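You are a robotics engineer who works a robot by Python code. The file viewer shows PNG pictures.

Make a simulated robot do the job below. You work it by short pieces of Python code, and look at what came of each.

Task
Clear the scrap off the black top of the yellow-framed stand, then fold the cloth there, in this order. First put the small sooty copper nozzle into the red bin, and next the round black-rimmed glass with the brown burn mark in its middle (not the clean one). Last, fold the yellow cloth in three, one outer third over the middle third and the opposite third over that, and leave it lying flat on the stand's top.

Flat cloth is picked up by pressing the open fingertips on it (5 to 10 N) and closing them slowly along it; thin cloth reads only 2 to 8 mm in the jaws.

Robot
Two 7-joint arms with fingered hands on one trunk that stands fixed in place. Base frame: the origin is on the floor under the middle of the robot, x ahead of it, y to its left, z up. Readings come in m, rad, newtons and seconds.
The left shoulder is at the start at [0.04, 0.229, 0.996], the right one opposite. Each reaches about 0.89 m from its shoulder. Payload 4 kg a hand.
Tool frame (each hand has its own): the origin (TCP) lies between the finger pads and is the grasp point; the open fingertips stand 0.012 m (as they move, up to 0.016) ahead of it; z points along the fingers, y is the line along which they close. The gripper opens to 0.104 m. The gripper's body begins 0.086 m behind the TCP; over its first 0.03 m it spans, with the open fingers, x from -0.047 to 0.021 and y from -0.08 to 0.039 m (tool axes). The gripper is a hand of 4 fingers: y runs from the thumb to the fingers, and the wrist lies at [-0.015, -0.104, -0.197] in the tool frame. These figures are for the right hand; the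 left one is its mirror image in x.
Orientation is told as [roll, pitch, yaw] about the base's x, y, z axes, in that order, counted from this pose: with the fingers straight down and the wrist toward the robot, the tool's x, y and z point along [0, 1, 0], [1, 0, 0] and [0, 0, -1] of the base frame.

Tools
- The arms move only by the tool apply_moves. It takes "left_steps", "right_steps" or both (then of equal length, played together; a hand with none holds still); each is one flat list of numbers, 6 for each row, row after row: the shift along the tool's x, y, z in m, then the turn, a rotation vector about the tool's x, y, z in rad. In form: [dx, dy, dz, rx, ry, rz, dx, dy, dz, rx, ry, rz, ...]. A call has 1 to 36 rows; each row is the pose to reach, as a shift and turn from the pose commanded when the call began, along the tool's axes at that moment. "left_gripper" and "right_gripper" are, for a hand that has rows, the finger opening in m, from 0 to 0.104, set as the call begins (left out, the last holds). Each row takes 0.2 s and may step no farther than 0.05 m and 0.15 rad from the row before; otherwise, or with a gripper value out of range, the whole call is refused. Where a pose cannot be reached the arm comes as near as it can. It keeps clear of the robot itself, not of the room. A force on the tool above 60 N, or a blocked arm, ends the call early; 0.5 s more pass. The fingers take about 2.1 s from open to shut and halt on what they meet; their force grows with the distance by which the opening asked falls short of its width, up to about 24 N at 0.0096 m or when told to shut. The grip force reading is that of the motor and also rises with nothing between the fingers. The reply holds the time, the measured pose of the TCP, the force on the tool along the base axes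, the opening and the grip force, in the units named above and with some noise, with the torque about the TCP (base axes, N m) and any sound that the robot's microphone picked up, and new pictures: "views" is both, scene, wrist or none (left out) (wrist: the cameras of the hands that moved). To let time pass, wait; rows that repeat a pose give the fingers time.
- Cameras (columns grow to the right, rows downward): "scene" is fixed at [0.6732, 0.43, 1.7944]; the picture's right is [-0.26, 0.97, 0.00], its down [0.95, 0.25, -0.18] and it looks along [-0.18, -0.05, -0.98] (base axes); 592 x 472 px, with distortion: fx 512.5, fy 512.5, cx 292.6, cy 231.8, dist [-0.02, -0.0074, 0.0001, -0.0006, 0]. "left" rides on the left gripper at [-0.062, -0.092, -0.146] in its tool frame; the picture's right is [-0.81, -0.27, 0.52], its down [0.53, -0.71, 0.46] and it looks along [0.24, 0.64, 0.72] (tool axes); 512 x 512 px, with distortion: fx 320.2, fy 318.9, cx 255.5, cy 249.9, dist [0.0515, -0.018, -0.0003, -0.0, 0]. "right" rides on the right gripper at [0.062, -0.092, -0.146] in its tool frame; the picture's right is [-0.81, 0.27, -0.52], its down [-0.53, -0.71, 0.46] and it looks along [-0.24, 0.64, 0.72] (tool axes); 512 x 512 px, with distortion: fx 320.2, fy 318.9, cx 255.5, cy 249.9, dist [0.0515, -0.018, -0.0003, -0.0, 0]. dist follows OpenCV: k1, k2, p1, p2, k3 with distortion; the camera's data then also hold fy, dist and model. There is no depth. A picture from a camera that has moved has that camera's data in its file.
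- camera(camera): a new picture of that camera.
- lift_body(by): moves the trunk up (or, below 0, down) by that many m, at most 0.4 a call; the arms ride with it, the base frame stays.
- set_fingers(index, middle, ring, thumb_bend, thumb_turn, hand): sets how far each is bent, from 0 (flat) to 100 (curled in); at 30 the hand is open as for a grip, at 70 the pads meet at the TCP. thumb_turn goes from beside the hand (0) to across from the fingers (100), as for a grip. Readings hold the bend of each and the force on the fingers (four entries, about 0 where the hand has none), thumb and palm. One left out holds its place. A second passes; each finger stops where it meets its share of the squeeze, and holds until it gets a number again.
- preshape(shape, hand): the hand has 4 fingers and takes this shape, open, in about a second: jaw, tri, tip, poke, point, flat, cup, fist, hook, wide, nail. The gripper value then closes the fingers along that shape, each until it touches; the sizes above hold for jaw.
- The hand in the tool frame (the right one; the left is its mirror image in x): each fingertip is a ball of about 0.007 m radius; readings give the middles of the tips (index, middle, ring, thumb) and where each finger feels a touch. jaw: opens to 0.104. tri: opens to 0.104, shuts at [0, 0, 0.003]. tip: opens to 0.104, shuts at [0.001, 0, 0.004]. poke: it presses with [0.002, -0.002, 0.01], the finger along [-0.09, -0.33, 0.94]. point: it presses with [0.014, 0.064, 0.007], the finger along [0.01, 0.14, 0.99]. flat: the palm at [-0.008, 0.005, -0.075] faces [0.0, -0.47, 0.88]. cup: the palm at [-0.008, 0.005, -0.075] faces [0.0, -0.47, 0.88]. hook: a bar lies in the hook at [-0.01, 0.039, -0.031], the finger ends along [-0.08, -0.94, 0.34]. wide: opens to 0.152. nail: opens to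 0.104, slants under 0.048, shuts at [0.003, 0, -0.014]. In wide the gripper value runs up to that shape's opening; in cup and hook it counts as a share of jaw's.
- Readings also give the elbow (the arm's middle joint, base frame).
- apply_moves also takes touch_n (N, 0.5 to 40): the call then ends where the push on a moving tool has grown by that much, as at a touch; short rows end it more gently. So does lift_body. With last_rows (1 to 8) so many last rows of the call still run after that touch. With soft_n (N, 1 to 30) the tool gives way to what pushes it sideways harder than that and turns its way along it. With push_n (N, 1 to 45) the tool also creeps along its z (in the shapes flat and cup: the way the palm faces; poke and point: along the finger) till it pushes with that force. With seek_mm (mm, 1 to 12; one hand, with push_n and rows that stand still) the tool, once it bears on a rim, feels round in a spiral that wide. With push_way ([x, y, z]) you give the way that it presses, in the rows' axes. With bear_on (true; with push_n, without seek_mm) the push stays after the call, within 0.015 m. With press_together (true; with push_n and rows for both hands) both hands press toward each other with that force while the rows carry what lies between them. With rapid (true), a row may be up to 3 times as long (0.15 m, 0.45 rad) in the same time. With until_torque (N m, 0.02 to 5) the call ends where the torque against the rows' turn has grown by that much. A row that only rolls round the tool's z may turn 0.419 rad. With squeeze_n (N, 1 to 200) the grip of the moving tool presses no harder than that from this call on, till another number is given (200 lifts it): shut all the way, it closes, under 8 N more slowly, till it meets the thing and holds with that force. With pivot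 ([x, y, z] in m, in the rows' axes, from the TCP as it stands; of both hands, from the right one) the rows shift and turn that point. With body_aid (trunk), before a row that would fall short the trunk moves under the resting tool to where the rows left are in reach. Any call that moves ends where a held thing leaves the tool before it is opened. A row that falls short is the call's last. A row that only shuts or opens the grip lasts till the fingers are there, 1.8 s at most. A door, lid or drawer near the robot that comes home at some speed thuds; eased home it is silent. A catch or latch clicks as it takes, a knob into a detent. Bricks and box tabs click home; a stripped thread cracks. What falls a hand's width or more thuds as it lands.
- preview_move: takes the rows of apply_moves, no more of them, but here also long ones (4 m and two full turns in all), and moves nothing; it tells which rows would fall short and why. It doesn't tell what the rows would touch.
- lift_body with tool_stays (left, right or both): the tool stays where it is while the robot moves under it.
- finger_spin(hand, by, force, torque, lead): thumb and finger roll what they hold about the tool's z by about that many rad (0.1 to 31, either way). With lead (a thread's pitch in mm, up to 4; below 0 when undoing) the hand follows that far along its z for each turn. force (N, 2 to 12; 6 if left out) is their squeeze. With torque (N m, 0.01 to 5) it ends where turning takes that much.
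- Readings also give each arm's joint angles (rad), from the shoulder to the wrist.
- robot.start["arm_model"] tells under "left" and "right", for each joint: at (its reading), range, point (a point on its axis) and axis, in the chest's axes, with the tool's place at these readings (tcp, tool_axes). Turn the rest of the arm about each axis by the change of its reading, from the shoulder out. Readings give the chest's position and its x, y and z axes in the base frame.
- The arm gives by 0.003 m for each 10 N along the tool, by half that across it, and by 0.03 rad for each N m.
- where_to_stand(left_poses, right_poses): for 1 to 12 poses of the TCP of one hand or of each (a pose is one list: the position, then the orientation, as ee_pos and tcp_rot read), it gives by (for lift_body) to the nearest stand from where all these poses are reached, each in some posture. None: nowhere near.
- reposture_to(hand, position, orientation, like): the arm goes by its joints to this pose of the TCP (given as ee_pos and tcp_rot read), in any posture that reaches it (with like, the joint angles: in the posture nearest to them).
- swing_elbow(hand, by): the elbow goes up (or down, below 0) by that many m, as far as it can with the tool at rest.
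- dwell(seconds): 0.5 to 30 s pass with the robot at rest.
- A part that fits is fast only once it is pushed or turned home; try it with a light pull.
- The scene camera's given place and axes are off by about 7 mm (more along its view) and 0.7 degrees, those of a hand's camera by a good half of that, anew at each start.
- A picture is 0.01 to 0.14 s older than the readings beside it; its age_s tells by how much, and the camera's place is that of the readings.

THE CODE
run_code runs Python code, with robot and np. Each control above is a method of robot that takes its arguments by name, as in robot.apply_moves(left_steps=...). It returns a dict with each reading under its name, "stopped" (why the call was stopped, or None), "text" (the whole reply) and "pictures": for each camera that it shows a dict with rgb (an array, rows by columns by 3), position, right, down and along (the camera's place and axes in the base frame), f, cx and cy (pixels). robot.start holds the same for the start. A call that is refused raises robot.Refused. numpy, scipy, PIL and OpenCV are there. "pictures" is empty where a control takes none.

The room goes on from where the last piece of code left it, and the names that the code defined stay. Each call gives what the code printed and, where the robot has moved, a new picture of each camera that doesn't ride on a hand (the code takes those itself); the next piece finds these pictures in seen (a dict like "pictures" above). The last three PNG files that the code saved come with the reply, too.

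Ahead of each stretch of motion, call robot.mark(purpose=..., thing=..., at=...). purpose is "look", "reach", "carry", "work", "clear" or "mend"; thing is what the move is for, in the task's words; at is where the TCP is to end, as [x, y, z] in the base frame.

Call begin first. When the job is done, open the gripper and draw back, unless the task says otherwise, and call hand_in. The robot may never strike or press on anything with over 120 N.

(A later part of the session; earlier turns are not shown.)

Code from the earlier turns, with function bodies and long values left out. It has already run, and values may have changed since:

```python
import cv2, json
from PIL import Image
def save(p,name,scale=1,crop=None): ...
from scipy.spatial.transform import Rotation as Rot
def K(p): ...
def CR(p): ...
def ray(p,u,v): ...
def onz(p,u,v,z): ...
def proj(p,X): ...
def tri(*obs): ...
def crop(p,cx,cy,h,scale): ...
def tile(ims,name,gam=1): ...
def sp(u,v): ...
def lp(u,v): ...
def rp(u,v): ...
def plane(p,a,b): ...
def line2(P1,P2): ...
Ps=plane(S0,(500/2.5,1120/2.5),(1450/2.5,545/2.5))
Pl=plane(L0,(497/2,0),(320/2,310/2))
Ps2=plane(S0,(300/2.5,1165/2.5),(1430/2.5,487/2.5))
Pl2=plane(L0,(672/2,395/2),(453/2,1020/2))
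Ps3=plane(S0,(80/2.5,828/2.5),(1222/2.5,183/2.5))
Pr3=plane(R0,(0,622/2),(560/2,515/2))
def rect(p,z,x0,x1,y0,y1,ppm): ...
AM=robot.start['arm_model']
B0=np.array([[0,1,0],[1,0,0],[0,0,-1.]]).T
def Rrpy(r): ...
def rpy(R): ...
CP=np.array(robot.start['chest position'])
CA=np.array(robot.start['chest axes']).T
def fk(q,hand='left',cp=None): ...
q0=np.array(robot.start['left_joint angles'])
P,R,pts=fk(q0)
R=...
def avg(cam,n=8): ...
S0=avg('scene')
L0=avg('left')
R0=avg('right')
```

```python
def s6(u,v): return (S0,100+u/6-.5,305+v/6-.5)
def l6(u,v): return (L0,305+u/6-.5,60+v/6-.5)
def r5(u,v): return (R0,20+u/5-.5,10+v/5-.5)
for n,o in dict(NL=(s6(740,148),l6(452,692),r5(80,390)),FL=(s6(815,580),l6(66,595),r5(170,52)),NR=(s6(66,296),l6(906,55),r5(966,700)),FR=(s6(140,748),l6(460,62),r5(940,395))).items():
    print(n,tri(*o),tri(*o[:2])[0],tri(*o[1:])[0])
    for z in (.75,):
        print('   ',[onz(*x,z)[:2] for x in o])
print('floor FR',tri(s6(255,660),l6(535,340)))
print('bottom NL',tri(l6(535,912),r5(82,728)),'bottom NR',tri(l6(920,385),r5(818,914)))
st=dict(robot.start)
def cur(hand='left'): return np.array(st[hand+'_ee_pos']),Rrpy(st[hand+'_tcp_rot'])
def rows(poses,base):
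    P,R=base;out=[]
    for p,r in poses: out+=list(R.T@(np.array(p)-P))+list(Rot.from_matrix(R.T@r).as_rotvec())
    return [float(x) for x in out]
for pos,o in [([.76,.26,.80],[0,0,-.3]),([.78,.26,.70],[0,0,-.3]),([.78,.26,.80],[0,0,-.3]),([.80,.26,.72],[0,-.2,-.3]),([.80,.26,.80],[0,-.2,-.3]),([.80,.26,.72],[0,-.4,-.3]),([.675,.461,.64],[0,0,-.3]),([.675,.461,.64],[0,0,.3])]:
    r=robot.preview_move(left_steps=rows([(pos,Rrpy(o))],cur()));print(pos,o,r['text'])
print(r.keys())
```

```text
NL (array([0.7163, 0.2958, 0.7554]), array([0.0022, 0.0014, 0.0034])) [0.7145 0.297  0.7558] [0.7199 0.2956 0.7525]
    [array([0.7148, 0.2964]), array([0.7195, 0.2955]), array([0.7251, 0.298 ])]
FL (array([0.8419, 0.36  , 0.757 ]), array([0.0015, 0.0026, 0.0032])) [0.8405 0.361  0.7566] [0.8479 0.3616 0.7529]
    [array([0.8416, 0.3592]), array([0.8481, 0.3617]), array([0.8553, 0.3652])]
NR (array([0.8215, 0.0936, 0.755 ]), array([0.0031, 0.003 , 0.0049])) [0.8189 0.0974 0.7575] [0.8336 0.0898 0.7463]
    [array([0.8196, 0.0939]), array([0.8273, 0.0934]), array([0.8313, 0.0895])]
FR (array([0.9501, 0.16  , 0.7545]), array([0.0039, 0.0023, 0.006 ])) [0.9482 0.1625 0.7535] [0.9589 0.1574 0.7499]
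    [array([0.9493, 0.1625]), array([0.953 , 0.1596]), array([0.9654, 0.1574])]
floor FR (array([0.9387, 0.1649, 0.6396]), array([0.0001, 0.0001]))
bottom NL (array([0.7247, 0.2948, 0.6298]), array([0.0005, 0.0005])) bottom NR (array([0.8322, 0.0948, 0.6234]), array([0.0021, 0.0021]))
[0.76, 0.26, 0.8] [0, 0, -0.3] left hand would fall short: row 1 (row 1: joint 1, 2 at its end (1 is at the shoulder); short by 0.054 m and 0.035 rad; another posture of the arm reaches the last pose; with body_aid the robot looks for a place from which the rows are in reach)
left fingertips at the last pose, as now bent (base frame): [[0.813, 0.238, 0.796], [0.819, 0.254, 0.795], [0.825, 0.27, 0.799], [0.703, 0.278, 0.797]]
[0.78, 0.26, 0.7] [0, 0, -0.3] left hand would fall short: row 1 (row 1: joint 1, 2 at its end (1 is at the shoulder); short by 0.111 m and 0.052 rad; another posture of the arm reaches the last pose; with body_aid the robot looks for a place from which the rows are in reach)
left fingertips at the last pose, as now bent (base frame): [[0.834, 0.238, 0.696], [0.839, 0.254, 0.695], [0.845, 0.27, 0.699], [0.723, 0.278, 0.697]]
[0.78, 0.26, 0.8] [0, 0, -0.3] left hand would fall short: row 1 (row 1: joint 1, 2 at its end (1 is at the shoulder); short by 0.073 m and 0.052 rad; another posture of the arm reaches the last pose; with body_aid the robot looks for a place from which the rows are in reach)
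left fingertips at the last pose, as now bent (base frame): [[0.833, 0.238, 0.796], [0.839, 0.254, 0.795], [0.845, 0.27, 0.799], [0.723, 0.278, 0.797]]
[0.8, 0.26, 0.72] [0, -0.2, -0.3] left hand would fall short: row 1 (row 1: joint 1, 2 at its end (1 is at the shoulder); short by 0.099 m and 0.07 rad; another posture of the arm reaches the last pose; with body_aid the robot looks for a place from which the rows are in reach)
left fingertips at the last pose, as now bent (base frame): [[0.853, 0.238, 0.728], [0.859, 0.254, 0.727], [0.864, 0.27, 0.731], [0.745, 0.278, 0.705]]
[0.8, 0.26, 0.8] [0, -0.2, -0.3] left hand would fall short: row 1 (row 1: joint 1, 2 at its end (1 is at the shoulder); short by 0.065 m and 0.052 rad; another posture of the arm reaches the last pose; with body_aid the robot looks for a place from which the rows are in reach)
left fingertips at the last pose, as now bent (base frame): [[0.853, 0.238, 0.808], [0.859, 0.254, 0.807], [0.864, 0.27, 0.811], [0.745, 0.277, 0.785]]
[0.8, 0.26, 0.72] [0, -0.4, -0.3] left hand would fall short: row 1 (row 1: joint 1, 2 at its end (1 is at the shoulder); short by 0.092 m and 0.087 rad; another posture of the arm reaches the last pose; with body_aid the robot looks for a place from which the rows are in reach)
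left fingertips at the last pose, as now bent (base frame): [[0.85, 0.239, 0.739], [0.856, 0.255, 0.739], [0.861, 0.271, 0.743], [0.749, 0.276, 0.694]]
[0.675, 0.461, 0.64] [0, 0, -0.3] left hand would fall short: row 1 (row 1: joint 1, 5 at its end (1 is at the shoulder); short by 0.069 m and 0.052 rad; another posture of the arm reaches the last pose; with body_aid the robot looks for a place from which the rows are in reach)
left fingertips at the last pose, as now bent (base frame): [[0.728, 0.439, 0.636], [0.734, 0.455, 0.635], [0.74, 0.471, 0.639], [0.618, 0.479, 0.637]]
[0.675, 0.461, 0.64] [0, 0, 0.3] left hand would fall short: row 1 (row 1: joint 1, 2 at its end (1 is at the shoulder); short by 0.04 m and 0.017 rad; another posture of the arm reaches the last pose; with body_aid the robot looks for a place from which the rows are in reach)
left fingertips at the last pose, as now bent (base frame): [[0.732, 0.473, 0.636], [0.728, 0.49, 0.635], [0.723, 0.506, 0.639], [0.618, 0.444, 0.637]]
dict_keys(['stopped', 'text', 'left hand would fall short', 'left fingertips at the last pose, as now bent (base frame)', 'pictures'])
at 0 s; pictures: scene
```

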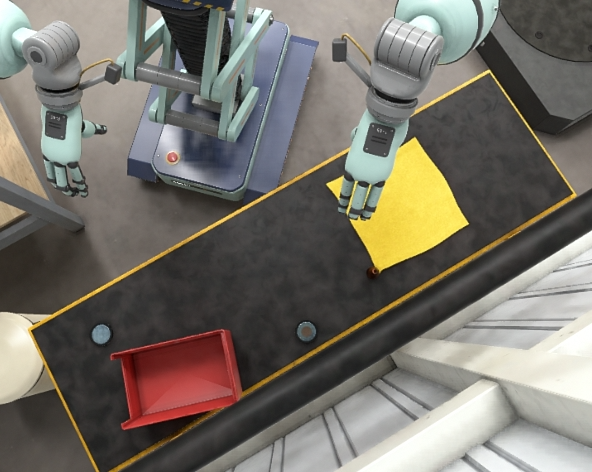

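```python
CA=Rot.from_euler('y',0.027).as_matrix();CP=np.array([0.026,0.001,0.996])
P,R,pts=fk(q0);print(P,rpy(R)); print(fk(np.array(robot.start['right_joint angles']),'right')[0])
RNG=np.array(AM['left']['range'])
_m=AM['left'];_P=np.array(_m['point']);_A=np.array(_m['axis']);_A/=np.linalg.norm(_A,axis=1)[:,None];_at=np.array(_m['at']);_T=np.array(_m['tcp']);_TA=Rot.from_matrix(np.array(_m['tool_axes']).T).as_matrix()
_Kx=[np.array([[0,-a[2],a[1]],[a[2],0,-a[0]],[-a[1],a[0],0]]) for a in _A]
def fkj(q,dz=0):
    R=np.eye(3);t=np.zeros(3);pts=[];ax=[]
    for i in range(7):
        pts.append(R@_P[i]+t);ax.append(R@_A[i]);d=q[i]-_at[i]
        Ri=np.eye(3)+np.sin(d)*_Kx[i]+(1-np.cos(d))*_Kx[i]@_Kx[i]
        t=R@(_P[i]-Ri@_P[i])+t;R=R@Ri
    cp=CP+[0,0,dz];P=cp+CA@(R@_T+t);RR=CA@R@_TA;pts=cp+np.array(pts)@CA.T;ax=np.array(ax)@CA.T
    J=np.vstack([np.cross(ax,P-pts).T,ax.T]);return P,RR,pts,J
def ik(p,R,q,dz=0,n=80):
    q=q.copy()
    for i in range(n):
        P,RR,pts,J=fkj(q,dz);e=np.r_[p-P,.2*Rot.from_matrix(R@RR.T).as_rotvec()];J=J.copy();J[3:]*=.2
        if np.linalg.norm(e)<2e-4:break
        d=J.T@np.linalg.solve(J@J.T+1e-4*np.eye(6),e);d*=min(1,.3/np.abs(d).max())
        q=np.clip(q+d,RNG[:,0]+.03,RNG[:,1]-.03)
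    return q,np.linalg.norm(e),pts
rng=np.random.default_rng(0)
def sols(pos,o,dz,n=40):
    out=[]
    for k in range(n):
        q,e,pts=ik(np.array(pos),Rrpy(o),rng.uniform(RNG[:,0],RNG[:,1]),dz)
        if e<1e-3: out.append((q,pts[3],np.min(np.minimum(q-RNG[:,0],RNG[:,1]-q))))
    out.sort(key=lambda x:(np.sign(x[0][5]),x[1][2]));return out
for pos,o in [([.513,.573,.75],[0,0,.8]),([.79,.26,.72],[0,-.1,-.3]),([.675,.461,.64],[0,0,0])]:
    print(pos,o)
    for q,el,m in sols(pos,o,-.05): print('  ',q.round(2),el.round(2),round(m,2))
```

```text
[0.4294 0.4612 1.0468] [ 0.0011 -0.0018 -0.003 ]
[0.4899 0.0118 0.9407]
[0.513, 0.573, 0.75] [0, 0, 0.8]
   [ 0.49  0.75  0.25  1.76  0.31 -1.82  0.51] [0.19 0.47 0.74] 0.19
   [ 0.92  0.07  0.84  1.76 -0.56 -1.7  -0.35] [0.34 0.28 0.75] 0.3
   [ 0.44  0.92  0.13  1.76  0.48 -1.75  0.68] [0.17 0.51 0.77] 0.26
   [ 0.57  1.34 -0.38  1.76  0.85 -1.46  1.04] [0.12 0.56 0.89] 0.55
   [-1.12  1.69  1.1   1.76  1.01 -1.25  1.2 ] [0.12 0.57 0.96] 0.03
   [-1.12  1.69  1.1   1.76  1.01 -1.25  1.2 ] [0.12 0.57 0.96] 0.03
   [ 2.44  1.4  -2.54  1.76  1.06 -1.17  1.25] [0.12 0.57 0.99] 0.03
   [ 2.44  1.4  -2.54  1.76  1.06 -1.17  1.25] [0.12 0.57 0.99] 0.03
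   [ 2.12 -0.03  2.16  1.76 -1.38 -0.55 -1.14] [0.36 0.24 1.11] 0.37
   [-0.52  2.54 -0.35  1.76  1.48 -0.33  1.61] [0.22 0.43 1.17] 0.03
   [-0.52  2.54 -0.35  1.76  1.48 -0.33  1.61] [0.22 0.43 1.17] 0.03
   [0.79 0.21 0.68 1.76 2.77 1.79 2.97] [0.3  0.32 0.73] 0.03
   [ 0.42  1.08  0.    1.76 -2.51  1.66 -2.31] [0.15 0.53 0.81] 0.35
   [ 1.14 -0.08  1.08  1.76  2.35  1.52  2.56] [0.37 0.23 0.81] 0.32
   [ 0.61  1.36 -0.44  1.76 -2.28  1.44 -2.08] [0.12 0.56 0.89] 0.57
   [ 1.16  1.46 -1.1   1.76 -2.19  1.33 -2.  ] [0.12 0.57 0.93] 0.67
   [-0.39  2.05  0.01  1.76 -1.9   0.85 -1.72] [0.14 0.54 1.08] 0.52
   [2.19 0.02 2.23 1.76 1.72 0.46 1.97] [0.35 0.26 1.13] 0.33
[0.79, 0.26, 0.72] [0, -0.1, -0.3]
   [ 1.13  0.1   0.08  0.82  0.28 -1.25 -0.44] [0.37 0.27 0.82] 0.51
   [ 1.14  0.04  0.24  0.82  0.14 -1.27 -0.51] [0.38 0.25 0.82] 0.44
   [ 1.16  0.29 -0.38  0.81  0.66 -1.16 -0.24] [0.37 0.32 0.83] 0.69
   [ 1.19  0.35 -0.56  0.81  0.8  -1.11 -0.18] [0.37 0.33 0.84] 0.75
   [ 1.71  0.47 -2.08  0.81  2.02 -0.58 -0.07] [0.37 0.36 0.97] 0.48
   [ 1.71  0.47 -2.09  0.81  2.03 -0.58 -0.07] [0.37 0.36 0.97] 0.48
   [ 1.72  0.47 -2.12  0.81  2.07 -0.57 -0.08] [0.37 0.36 0.97] 0.44
   [ 1.84 -0.09  2.54  0.81 -1.73 -0.69 -1.16] [0.39 0.22 1.01] 0.03
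   [ 1.13  0.12  0.05  0.81 -2.83  1.25  2.72] [0.37 0.27 0.82] 0.03
   [ 1.18  0.34 -0.54  0.81 -2.36  1.12  2.95] [0.37 0.33 0.84] 0.05
   [ 1.2   0.36 -0.6   0.81 -2.31  1.1   2.97] [0.37 0.34 0.85] 0.03
   [ 1.25 -0.15  0.79  0.81  2.83  1.25  2.39] [0.38 0.2  0.85] 0.03
   [ 1.25 -0.15  0.79  0.81  2.83  1.25  2.39] [0.38 0.2  0.85] 0.03
   [ 1.25 -0.15  0.79  0.81  2.83  1.25  2.39] [0.38 0.2  0.85] 0.03
   [ 1.27 -0.17  0.86  0.81  2.78  1.24  2.36] [0.39 0.2  0.86] 0.09
   [ 1.47 -0.26  1.45  0.81  2.32  1.1   2.14] [0.39 0.17 0.91] 0.14
   [ 1.5  -0.26  1.51  0.81  2.28  1.08  2.12] [0.39 0.17 0.92] 0.14
   [ 1.57 -0.26  1.7   0.81  2.14  1.02  2.07] [0.39 0.17 0.94] 0.14
   [ 1.78  0.42 -2.32  0.81 -0.83  0.51  2.97] [0.37 0.35 0.99] 0.03
   [ 1.84 -0.09  2.54  0.81  1.42  0.69  1.98] [0.39 0.21 1.01] 0.03
[0.675, 0.461, 0.64] [0, 0, 0]
   [ 0.97  0.04  0.82  1.17 -0.2  -1.42 -0.77] [0.34 0.27 0.76] 0.44
   [ 0.78  0.68 -0.27  1.17  0.74 -1.22 -0.06] [0.26 0.44 0.77] 0.79
   [ 0.85  0.8  -0.52  1.17  0.9  -1.11  0.05] [0.26 0.47 0.8 ] 0.89
   [ 0.85  0.8  -0.52  1.17  0.9  -1.11  0.05] [0.26 0.47 0.8 ] 0.89
   [ 0.99  0.91 -0.87  1.17  1.08 -0.98  0.15] [0.25 0.49 0.83] 1.03
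   [ 1.12  0.96 -1.12  1.17  1.19 -0.89  0.2 ] [0.26 0.5  0.86] 1.12
   [ 1.33  0.99 -1.48  1.17  1.33 -0.77  0.26] [0.26 0.5  0.89] 1.08
   [ 1.78  0.9  -2.3   1.17  1.75 -0.47  0.27] [0.28 0.49 0.97] 0.27
   [ 1.85  0.86 -2.46  1.17  1.89 -0.4   0.23] [0.29 0.48 0.99] 0.11
   [ 1.82  0.07  2.38  1.17 -1.39 -0.72 -1.5 ] [0.39 0.27 1.  ] 0.18
   [ 1.88  0.15  2.54  1.17 -1.53 -0.61 -1.52] [0.38 0.3  1.02] 0.03
   [ 0.78  0.35  0.26  1.17 -2.83  1.4   2.77] [0.3  0.36 0.73] 0.03
   [ 1.03 -0.01  0.95  1.17  2.83  1.4   2.28] [0.35 0.25 0.78] 0.03
   [ 1.02  0.92 -0.93  1.17 -2.04  0.96 -2.97] [0.25 0.49 0.84] 0.03
   [ 1.03  0.93 -0.94  1.17 -2.03  0.95 -2.97] [0.25 0.49 0.84] 0.03
   [ 1.46  0.99 -1.72  1.17 -1.71  0.68 -2.86] [0.26 0.5  0.92] 0.14
   [ 1.72 -0.02  2.17  1.17  1.92  0.86  1.69] [0.4  0.25 0.97] 0.38
   [ 1.86  0.85 -2.49  1.17 -1.21  0.38 -2.93] [0.29 0.48 0.99] 0.08
   [ 1.87  0.84 -2.52  1.17 -1.18  0.37 -2.94] [0.29 0.47 0.99] 0.05
   [1.88 0.15 2.54 1.17 1.61 0.61 1.62] [0.38 0.3  1.02] 0.03
at 0 s; pictures: none, as the robot has not moved
```

```python
f=onz(R0,410/2,915/2,0);print('foot',f,onz(S0,208/2.5,568/2.5,0))
for z in (.2,.4,.5,.6,.7,.75,.8,.85): print(z,proj(R0,[f[0],f[1],z])*2,proj(S0,[f[0],f[1],z])*2.5, onz(R0,970/2,928/2,z))
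# wall foot line, right camera
for u,v in [(0,715),(330,630)]:
    p=onz(R0,u/2,v/2,0);print(p,(p[0]+p[1])*.7071)
save(R0,'a.png',2);
save(S0,'b.png',4,(270,240,592,472)); save(L0,'c.png',2)
```

```text
foot [ 0.5462 -0.3821  0.    ] [ 0.5311 -0.3836  0.    ]
0.2 [[472.5455 915.7423]] [[142.504  549.6953]] [ 0.9    -1.4753  0.2   ]
0.4 [[560.6997 917.2347]] [[ 62.5484 513.333 ]] [ 0.7872 -1.1261  0.4   ]
0.5 [[620.0526 918.5374]] [[ 13.9453 491.1956]] [ 0.7308 -0.9514  0.5   ]
0.6 [[695.0804 920.4936]] [[-42.1538 465.6091]] [ 0.6744 -0.7768  0.6   ]
0.7 [[793.1564 923.4591]] [[-107.5763  435.7184]] [ 0.618  -0.6022  0.7   ]
0.75 [[854.4937 925.4593]] [[-144.516   418.8141]] [ 0.5898 -0.5149  0.75  ]
0.8 [[926.9961 927.8589]] [[-184.7614  400.373 ]] [ 0.5616 -0.4276  0.8   ]
0.85 [[1013.8338  930.6073]] [[-228.7534  380.1841]] [ 0.5334 -0.3403  0.85  ]
[0.5685 0.2526 0.    ] 0.5806049152542789
[ 0.8787 -0.067   0.    ] 0.5739617590391567
at 0 s; pictures: a.png, b.png, c.png
```

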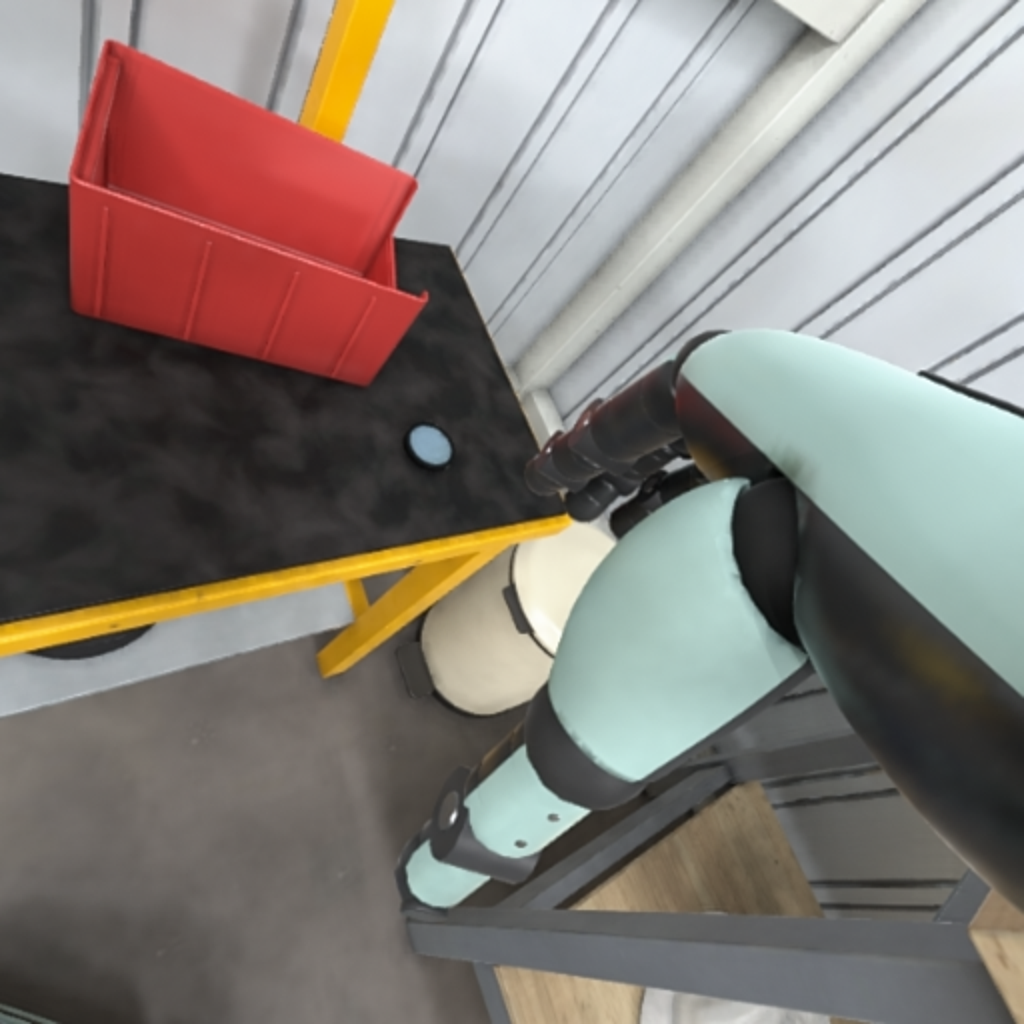

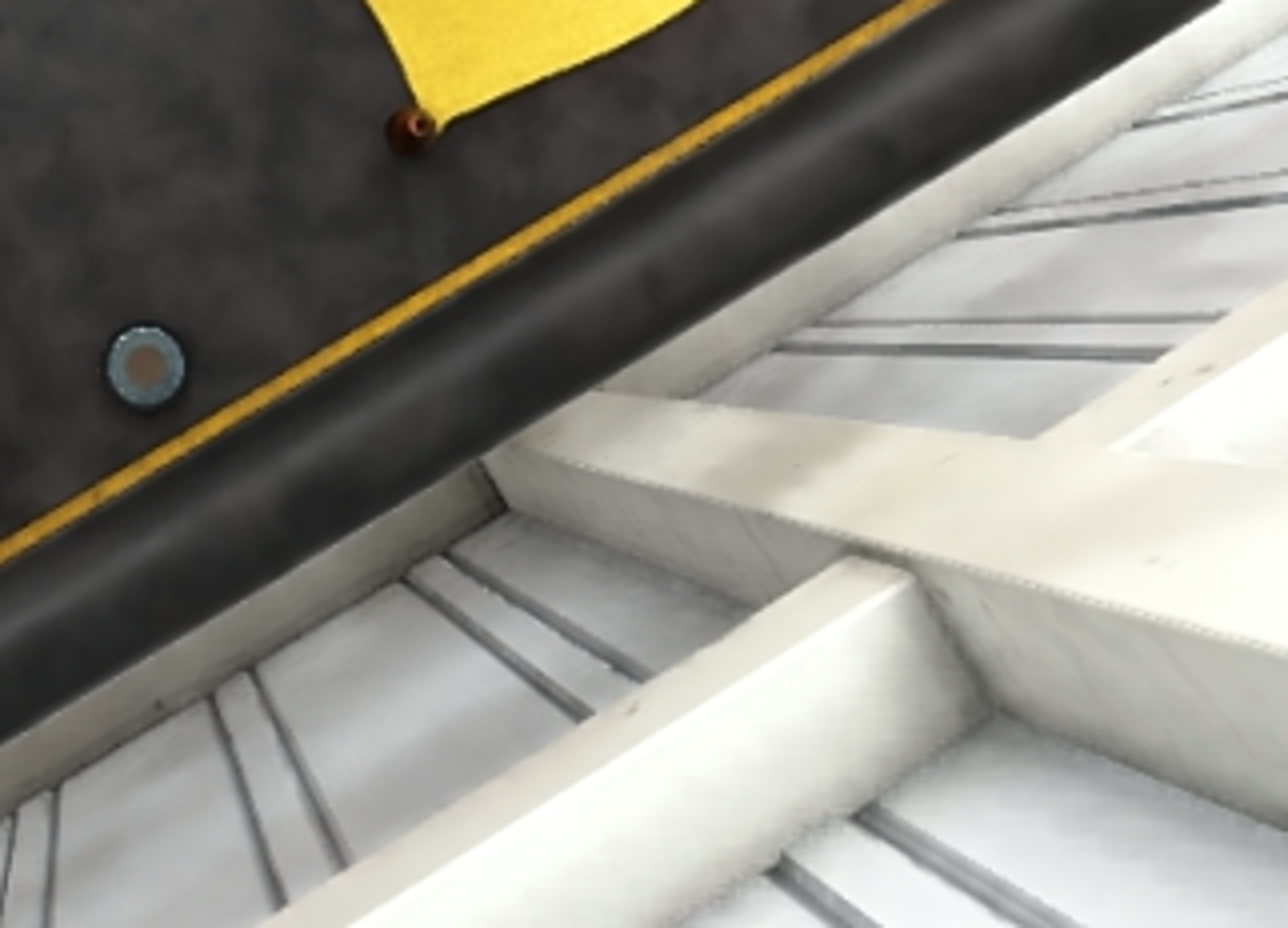

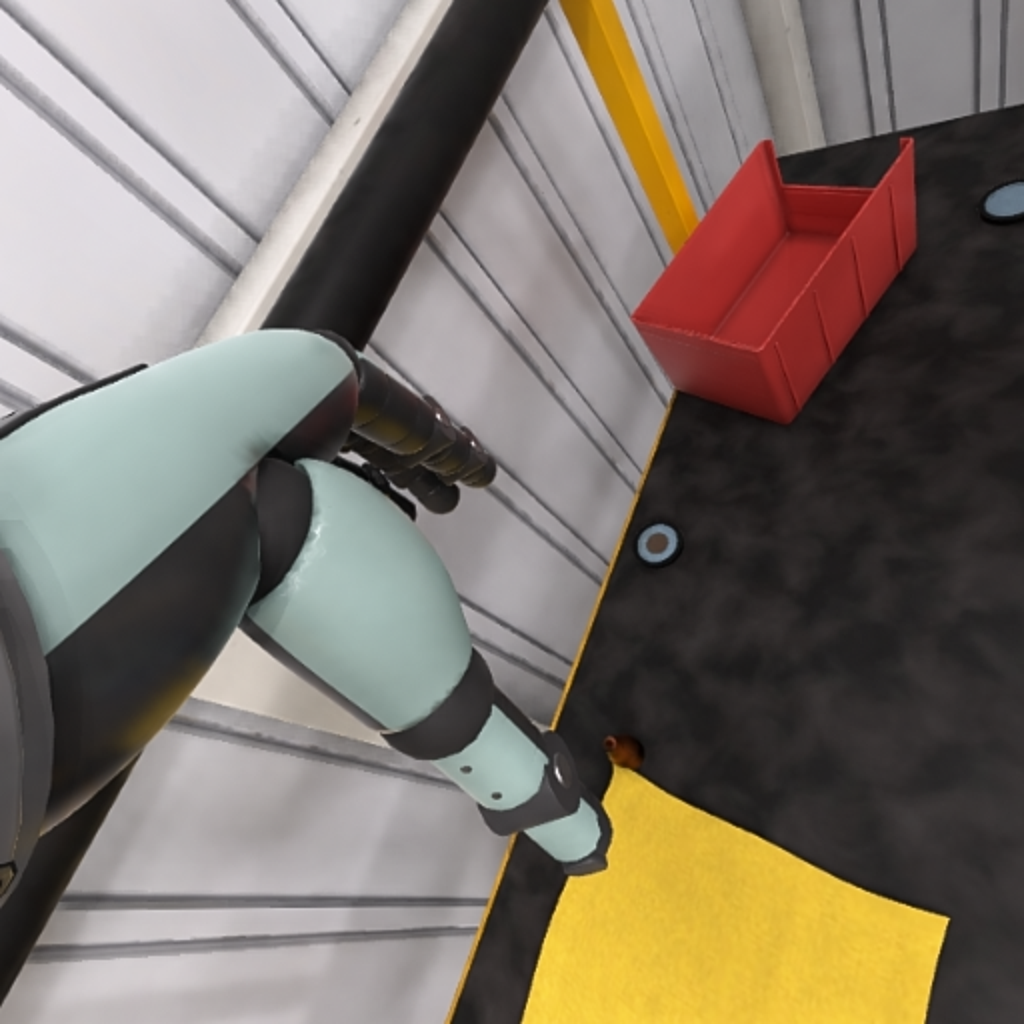

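```python
P,R=cur()
def toolray(p,u,v,P,R):
    o,d=ray(p,u,v);return R.T@(o-P),R.T@d
print('tips proj',proj(L0,P+np.array(st['left_fingertips'])@R.T)*2)
for n,(u,v),w in [('base',(270,540),160),('mid',(370,610),205),('mcp',(445,705),135),('ip',(530,790),105),('tip',(580,845),62)]:
    o,d=toolray(L0,u/2,v/2,P,R)
    for x in (0,-.005,.005):
        t=(x-o[0])/d[0];X=o+t*d; 
        c=ray(L0,u/2,v/2)[1]@L0['along']
        print(n,x,X,'r',round(w/4/320*t*c,4))
save(S0,'a.png',6,(20,10,130,210))
Pr,Rr=cur('right')
print(proj(S0,Pr+np.array(st['right_fingertips'])@Rr.T),proj(S0,P+np.array(st['left_fingertips'])@R.T))
save(S0,'b.png',6,(320,20,450,230))
```

```text
tips proj [[484.1464 472.951 ]
 [445.8797 497.0823]
 [401.2802 515.8076]
 [588.1073 845.0838]]
base 0 [ 0.     -0.0176 -0.0869] r 0.0134
base -0.005 [-0.005  -0.0236 -0.0917] r 0.0123
base 0.005 [ 0.005  -0.0115 -0.0821] r 0.0144
mid 0 [ 0.     -0.0224 -0.0634] r 0.0193
mid -0.005 [-0.005  -0.028  -0.0701] r 0.0178
mid 0.005 [ 0.005  -0.0167 -0.0567] r 0.0209
mcp 0 [ 0.     -0.0372 -0.0448] r 0.0131
mcp -0.005 [-0.005  -0.0417 -0.053 ] r 0.0121
mcp 0.005 [ 0.005  -0.0328 -0.0366] r 0.0142
ip 0 [ 0.     -0.0502 -0.0193] r 0.0111
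ip -0.005 [-0.005  -0.0536 -0.0296] r 0.0102
ip 0.005 [ 0.005  -0.0468 -0.0091] r 0.0119
tip 0 [ 0.     -0.0598 -0.0033] r 0.0068
tip -0.005 [-0.005  -0.0624 -0.0148] r 0.0062
tip 0.005 [ 0.005  -0.0571  0.0082] r 0.0073
[[ 80.3318 192.6088]
 [ 71.5362 190.7539]
 [ 60.8701 187.8897]
 [ 98.668  129.7431]] [[341.0546 209.5568]
 [351.6424 213.3318]
 [362.7836 216.1788]
 [363.6826 138.7418]]
at 0 s; pictures: a.png, b.png
```

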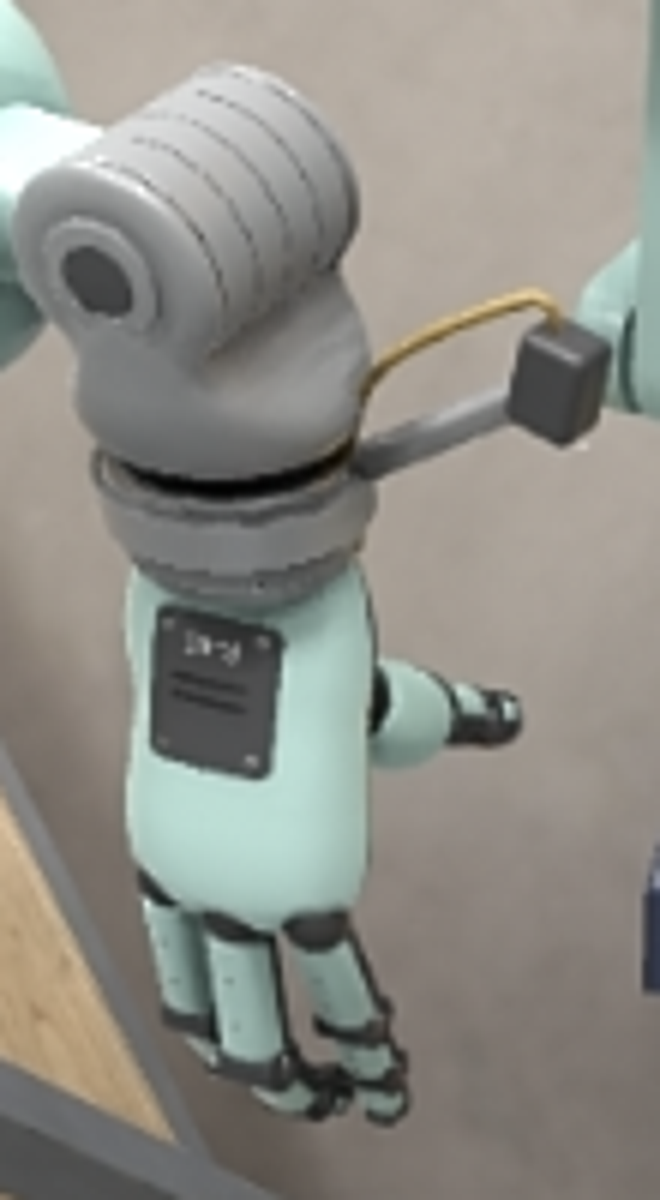

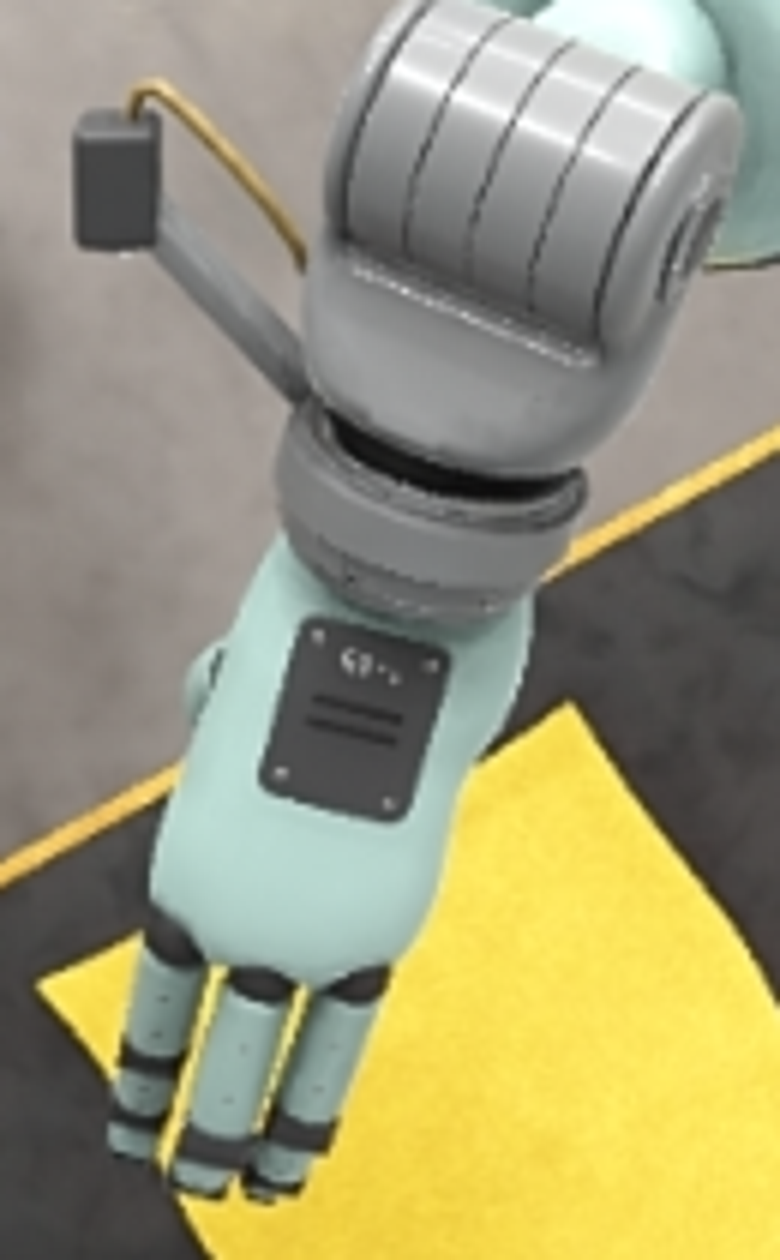

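```python
def seg(a,b,ra,rb,n=5): return [(np.array(a)+(np.array(b)-np.array(a))*t,ra+(rb-ra)*t) for t in np.linspace(0,1,n)]
def hand_spheres(w):
    h=w/2+.007;S=[]
    S+=seg((0,-.015,-.085),(0,-.008-h*.25,-.06),.016,.021,3)+seg((0,-.012-h*.42,-.04),(0,-h,.003),.014,.008)
    for x,xk in ((-.006,-.009),(.011,.012),(.028,.034)):
        S+=seg((x,h,.003),(xk,.025+h*.55,-.035),.008,.010)+seg((xk,.025+h*.55,-.035),(xk,.028,-.07),.010,.012)
    for x in (-.006,.012,.031):
        S+=seg((x,.024,-.078),(x,-.034,-.112),.016,.019)
    c=np.array([.015,-.056,-.132]);u=np.array([0,-.8,.6]);ax=np.array([0,.6,.8])
    for t in np.arange(0,6.28,.5):
        for k in (0,-.02,-.04): S.append((c+k*ax+.026*(np.cos(t)*u+np.sin(t)*np.array([1,0,0])),.01))
    S.append((np.array([-.065,-.10,-.155]),.024));S+=seg((-.06,-.092,-.146),(-.015,-.06,-.135),.008,.008)
    return np.array([s[0] for s in S]),np.array([s[1] for s in S])
NL=np.array([.718,.296]);e1=np.array([.8235,.0935])-NL;e1/=np.linalg.norm(e1);e2=np.array([-e1[1],e1[0]]);print(e1,e2,(np.array([.845,.36])-NL)@e2)
ZR=.755;BW=.141
def binclear(p,R,w):
    C,r=hand_spheres(w);X=p+C@R.T;a=(X[:,:2]-NL)@e1;b=(X[:,:2]-NL)@e2;dz=np.maximum(X[:,2]-ZR,0)
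    def box(a0,a1,b0,b1): return np.sqrt(np.maximum(0,np.maximum(a0-a,a-a1))**2+np.maximum(0,np.maximum(b0-b,b-b1))**2+dz**2)-r
    return min(box(-.002,.008,0,BW).min(),box(0,.23,0,.004).min(),box(0,.23,BW-.004,BW).min())
SH=np.array([.053,.23,.896])
def wd(p,R): return np.linalg.norm(p+R@[.015,-.104,-.197]-SH)
from scipy.optimize import minimize
for w in (.04,.066):
  for z in (.66,.68,.70,.72):
    best=None
    for s in range(6):
        x0=np.array([.8,.26,0,-.1,-.4])+rng.normal(size=5)*[.005,.005,.1,.1,.2]
        def f(x):
            p=np.array([x[0],x[1],z]);R=Rrpy(x[2:]);return -binclear(p,R,w)+5*max(0,wd(p,R)-.655)+.003*(x[2]**2+x[3]**2)
        r=minimize(f,x0,method='Nelder-Mead',options=dict(maxfev=900,initial_simplex=x0+np.vstack([np.zeros(5),np.diag([.01,.01,.1,.1,.2])])))
        if best is None or r.fun<best.fun:best=r
    x=best.x;p=np.array([x[0],x[1],z]);print(w,z,x,'clear',round(binclear(p,Rrpy(x[2:]),w),4),round(wd(p,Rrpy(x[2:])),3))
r=robot.preview_move(left_steps=rows([([.513,.573,.85],Rrpy([0,0,.8])),([.513,.573,.75],Rrpy([0,0,.8])),([.513,.573,.85],Rrpy([0,0,.8])),([.66,.36,.91],Rrpy([0,0,.1])),([.77,.27,.90],Rrpy([0,-.2,-.3])),([.79,.265,.80],Rrpy([0,-.1,-.3]))],cur()));print(r['text'])
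```

```text
[ 0.462  -0.8869] [0.8869 0.462 ] 0.14220165943323573
0.04 0.66 [ 0.8094  0.2516 -0.0998  0.036   0.4138] clear 0.0136 0.655
0.04 0.68 [ 0.8083  0.2638  0.0823 -0.0398  0.4358] clear 0.0222 0.655
0.04 0.7 [ 0.8198  0.2532  0.2167 -0.2962 -0.8466] clear 0.0253 0.655
0.04 0.72 [ 0.8138  0.2602  0.248  -0.1753 -0.8527] clear 0.0274 0.655
0.066 0.66 [ 0.802   0.2599  0.0196  0.0365 -0.0244] clear 0.0108 0.655
0.066 0.68 [ 0.8039  0.2619  0.0965 -0.0943 -0.5901] clear 0.0191 0.655
0.066 0.7 [ 0.8177  0.2565  0.2566 -0.2523 -0.8885] clear 0.0238 0.655
0.066 0.72 [ 0.8269  0.2561  0.515  -0.1802 -1.1705] clear 0.0276 0.655
left hand would fall short: row 5, 6 (row 5: joint 1, 2 at its end (1 is at the shoulder); short by 0.006 m and 0.017 rad; another posture of the arm reaches the last pose; with body_aid the robot looks for a place from which the rows are in reach)
left fingertips at the last pose, as now bent (base frame): [[0.843, 0.243, 0.802], [0.849, 0.259, 0.801], [0.855, 0.275, 0.805], [0.734, 0.283, 0.791]]
at 0 s; pictures: scene
```

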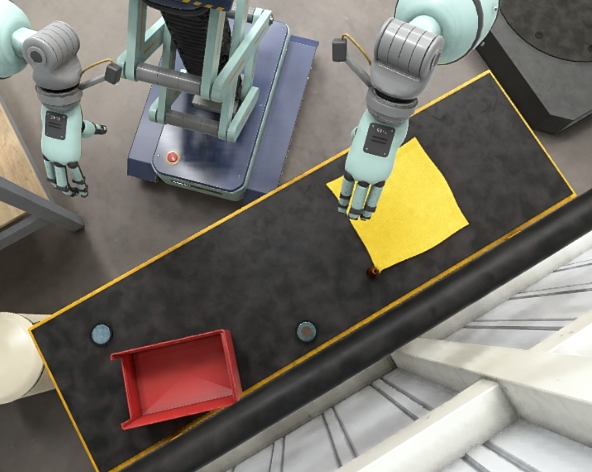

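```python
hov=np.array([.514,.572,.735]);oh=[0,0,.8]
qh,e,pts=ik(hov,Rrpy(oh),np.array([.8,1.15,-.6,1.76,.9,-1.4,.9]),-.1);print(qh,e,pts[3])
def raildist(X): return np.hypot((X[...,0]+X[...,1])*.7071-.861,X[...,2]-1.028)-.035
mins=[]
for t in np.linspace(0,1,9):
    P,R,pts,J=fkj(q0+(qh-q0)*t,-.1);C,r=hand_spheres(.104);X=P+C@R.T
    m=min((raildist(X)-r).min(),(raildist(pts[3:])-.06).min());mins.append((m,P[2]));print(P,rpy(R),round(m,3))
assert min(m for m,z in mins)>.03 and min(z for m,z in mins)>.72
def upd(r,show=True):
    global st
    for k,v in r.items():
        if k not in('text','pictures'): st[k]=v
    if show:
        print('t',r.get('clock'),'stop',r.get('stopped'),'pos',st['left_ee_pos'],st['left_tcp_rot'],'F',st['left_ft_force'],'w',st['left_gripper_width'],'gf',st['left_finger_force'],st['left_finger forces'],'q',st['left_joint angles'])
    return r
robot.mark(purpose='reach',thing='small sooty copper nozzle',at=[.514,.572,.648])
r=upd(robot.lift_body(by=-.10));print(r['text'])
r=upd(robot.preshape(shape='tri',hand='left'))
r=upd(robot.reposture_to(hand='left',position=hov.tolist(),orientation=oh,like=qh.tolist()));print(r['text'])
L1=avg('left');save(L1,'a.png',2)
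```

```text
[ 0.7698  1.372  -0.5247  1.7499  0.9052 -1.5059  1.028 ] 8.276622211323699e-06 [0.1288 0.5646 0.8538]
[0.4294 0.4612 0.9468] [ 0.0011 -0.0018 -0.003 ] 0.128
[0.4371 0.491  0.9213] [-0.0227  0.0081  0.1324] 0.111
[0.4448 0.5163 0.8937] [-0.04    0.0213  0.258 ] 0.103
[0.4532 0.5368 0.8649] [-0.0493  0.0349  0.3737] 0.1
[0.4625 0.5525 0.8359] [-0.0505  0.0454  0.4794] 0.106
[0.4731 0.5636 0.8075] [-0.0444  0.0498  0.5752] 0.102
[0.4851 0.5703 0.7807] [-0.0324  0.0451  0.6607] 0.103
[0.4987 0.573  0.7563] [-0.0167  0.029   0.7358] 0.11
[0.514 0.572 0.735] [-0.  -0.   0.8] 0.121
t 1.8 stop None pos [0.431, 0.4611, 0.9454] [0.003, 0.0, -0.004] F [-0.7, 0.7, 0.1] w 0.1039 gf 0.0 [0.0, 0.1, 0.0, 0.0, 0.1, 0.0] q [0.227, 1.82, 0.354, 1.857, 1.765, -1.424, 0.367]
clock: 1.8
left_ee_pos: [0.431, 0.4611, 0.9454]
left_tcp_rot: [0.003, 0.0, -0.004]
left_ft_force: [-0.7, 0.7, 0.1]
left_moment: [-0.02, -0.03, 0.02]
left_gripper_width: 0.1039
left_finger_force: 0.0
left_shape: jaw
left_bend: [30.0, 30.0, 30.0, 30.0, 97.0]
left_finger forces: [0.0, 0.1, 0.0, 0.0, 0.1, 0.0]
left_fingertips: [[-0.0057, 0.058, 0.0033], [0.0111, 0.0593, 0.0039], [0.028, 0.0601, 0.0], [0.0004, -0.0593, 0.0019]]
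left_joint angles: [0.227, 1.82, 0.354, 1.857, 1.765, -1.424, 0.367]
left_elbow: [0.0462, 0.5615, 0.9943]
right_ee_pos: [0.4905, 0.0108, 0.8399]
right_tcp_rot: [0.001, 0.0, 0.001]
right_ft_force: [0.1, -0.7, -0.6]
right_moment: [0.05, 0.01, 0.01]
right_gripper_width: 0.1034
right_finger_force: 0.0
right_shape: jaw
right_bend: [30.0, 30.0, 30.0, 30.0, 97.0]
right_finger forces: [0.2, 0.0, 0.0, 0.0, 0.0, 0.0]
right_fingertips: [[0.0056, 0.0578, 0.004], [-0.0107, 0.0585, 0.0047], [-0.0277, 0.0592, -0.0006], [-0.0003, -0.0589, 0.0023]]
right_joint angles: [1.899, 0.351, -1.473, 1.927, -1.869, 1.662, -1.595]
right_elbow: [0.3546, -0.3185, 1.0047]
trunk travel left (down, up): [-0.1, 0.407]
chest position: [0.0118, -0.0002, 0.894]
chest axes: [[0.9999, -0.0002, -0.0131], [0.0002, 1.0, 0.0001], [0.0131, -0.0001, 0.9999]]
t 2.7 stop None pos [0.4314, 0.4598, 0.9438] [0.001, 0.0, -0.004] F [0.5, -0.2, -0.1] w 0.1018 gf 0.2 [0.1, 0.0, 0.0, 0.1, 0.1, 0.0] q [0.229, 1.819, 0.354, 1.859, 1.761, -1.424, 0.367]
t 5.6 stop None pos [0.5144, 0.571, 0.7361] [-0.001, 0.002, 0.8] F [-0.6, 0.4, -0.1] w 0.1018 gf 0.1 [0.1, 0.0, 0.0, 0.0, 0.1, 0.0] q [0.75, 1.356, -0.48, 1.745, 0.897, -1.529, 1.011]
clock: 5.6
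left_ee_pos: [0.5144, 0.571, 0.7361]
left_tcp_rot: [-0.001, 0.002, 0.8]
left_ft_force: [-0.6, 0.4, -0.1]
left_moment: [-0.03, -0.01, -0.04]
left_gripper_width: 0.1018
left_finger_force: 0.1
left_shape: tri
left_bend: [31.0, 30.0, 95.0, 30.0, 97.0]
left_finger forces: [0.1, 0.0, 0.0, 0.0, 0.1, 0.0]
left_fingertips: [[-0.0095, 0.0578, 0.0029], [0.0091, 0.0595, 0.0036], [0.0253, -0.0071, -0.0548], [-0.0004, -0.0594, 0.0026]]
left_joint angles: [0.75, 1.356, -0.48, 1.745, 0.897, -1.529, 1.011]
left_elbow: [0.1189, 0.559, 0.8468]
right_ee_pos: [0.4891, 0.0103, 0.8379]
right_tcp_rot: [-0.001, 0.0, 0.001]
right_ft_force: [-0.9, 0.1, -0.8]
right_moment: [0.01, -0.01, -0.01]
right_gripper_width: 0.1034
right_finger_force: 0.0
right_shape: jaw
right_bend: [30.0, 30.0, 30.0, 30.0, 97.0]
right_finger forces: [0.0, 0.1, 0.1, 0.0, 0.0, 0.0]
right_fingertips: [[0.0056, 0.0578, 0.004], [-0.0107, 0.0585, 0.0047], [-0.0277, 0.0592, -0.0006], [-0.0003, -0.0589, 0.0023]]
right_joint angles: [1.899, 0.349, -1.471, 1.927, -1.868, 1.662, -1.593]
right_elbow: [0.355, -0.32, 1.0055]
trunk travel left (down, up): [-0.1, 0.407]
chest position: [0.011, 0.0002, 0.8931]
chest axes: [[0.9999, -0.0001, -0.0133], [0.0001, 1.0, 0.0], [0.0133, 0.0, 0.9999]]
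at 6 s; pictures: scene, a.png
```

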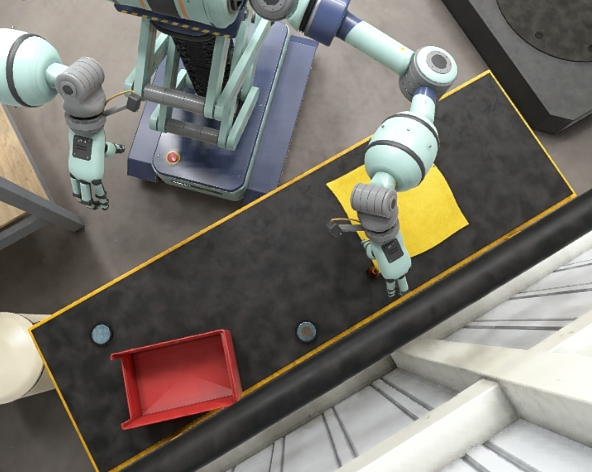

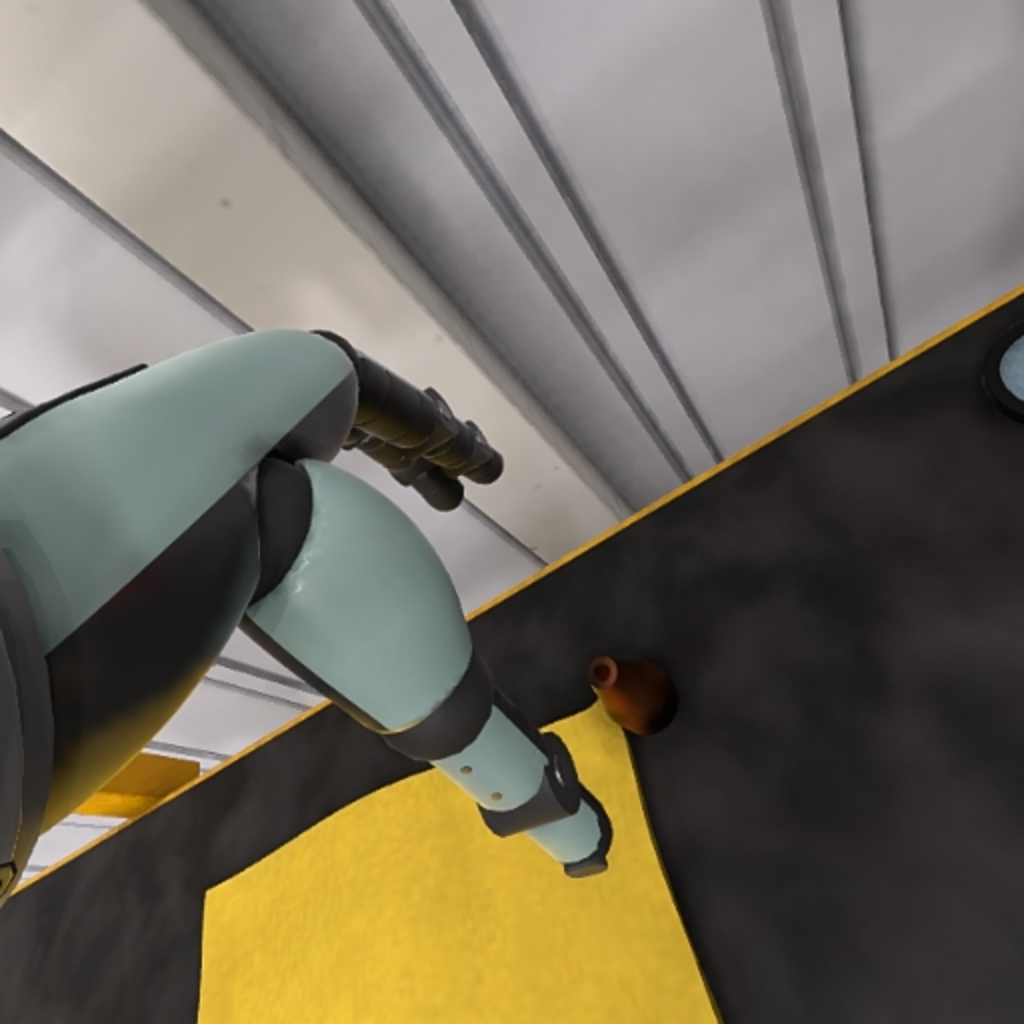

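```python
S1=avg('scene')
tile([crop(L1,315,348,36,14)],'a.png',.55)
print('tip',tri((L1,603/2-.25,671/2-.25),(L0,291+165/12-.5,355+198/12-.5)),tri((L1,603/2-.25,671/2-.25),(S0,353+258/12-.5,252+232/12-.5)))
print('cloth far-left corner',tri((L1,206/2,890/2),sp(1172,560)))
print(L1['position'])
```

```text
tip (array([0.516 , 0.5722, 0.6734]), array([0.0001, 0.0001])) (array([0.5137, 0.5696, 0.6803]), array([0.0019, 0.0019]))
cloth far-left corner (array([0.3436, 0.7664, 0.6254]), array([0.004, 0.004]))
[0.4947 0.4627 0.8818]
at 6 s; pictures: a.png
```

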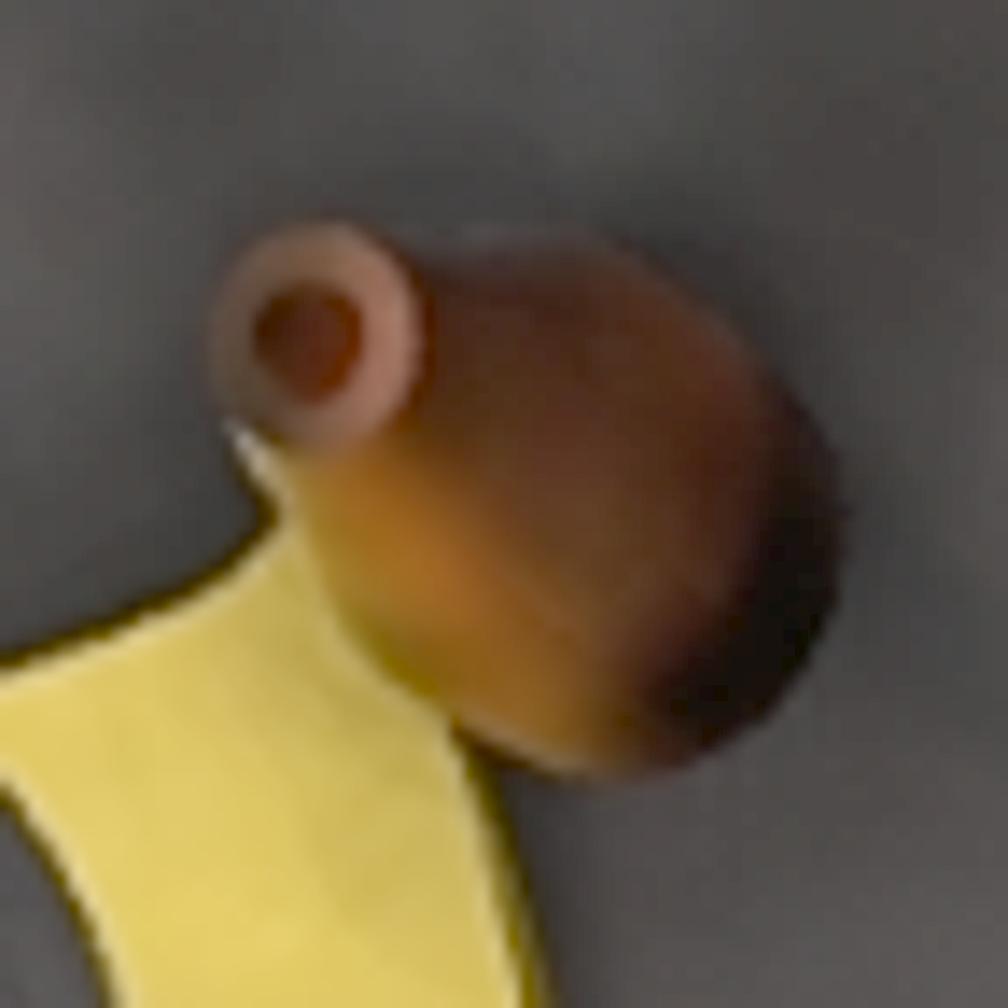

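```python
def overlay(p,cx,cy,h,sc,curves,gam=.55):
    im=np.asarray(crop(p,cx,cy,h,sc));im=(255*(im/255.)**gam).astype(np.uint8).copy()
    for X,col in curves:
        uv=(proj(p,X)-[cx-h,cy-h]+.5)*sc
        cv2.polylines(im,[uv.round().astype(np.int32)],False,col,1)
    return Image.fromarray(im)
th=np.linspace(0,2*np.pi,40)
def circ(x,y,z,r): return np.c_[x+r*np.cos(th),y+r*np.sin(th),np.full_like(th,z)]
x,y=.516,.5722
cv=[(circ(x,y,.6734,.0055),(0,255,0)),(circ(x,y,.648,.014),(0,255,255)),(circ(x,y,.630,.014),(255,0,255))]
tile([overlay(L1,315,348,36,10,cv),overlay(L0,311,375,18,20,cv)],'a.png')
for z in (.625,.63,.635): print(z,onz(L1,279+845/14-.5,312+530/14-.5,z),onz(L1,279+600/14-.5,312+785/14-.5,z))
```

```text
0.625 [0.5207 0.5625 0.625 ] [0.5025 0.5713 0.625 ]
0.63 [0.5202 0.5605 0.63  ] [0.5024 0.5692 0.63  ]
0.635 [0.5197 0.5586 0.635 ] [0.5022 0.5671 0.635 ]
at 6 s; pictures: a.png
```

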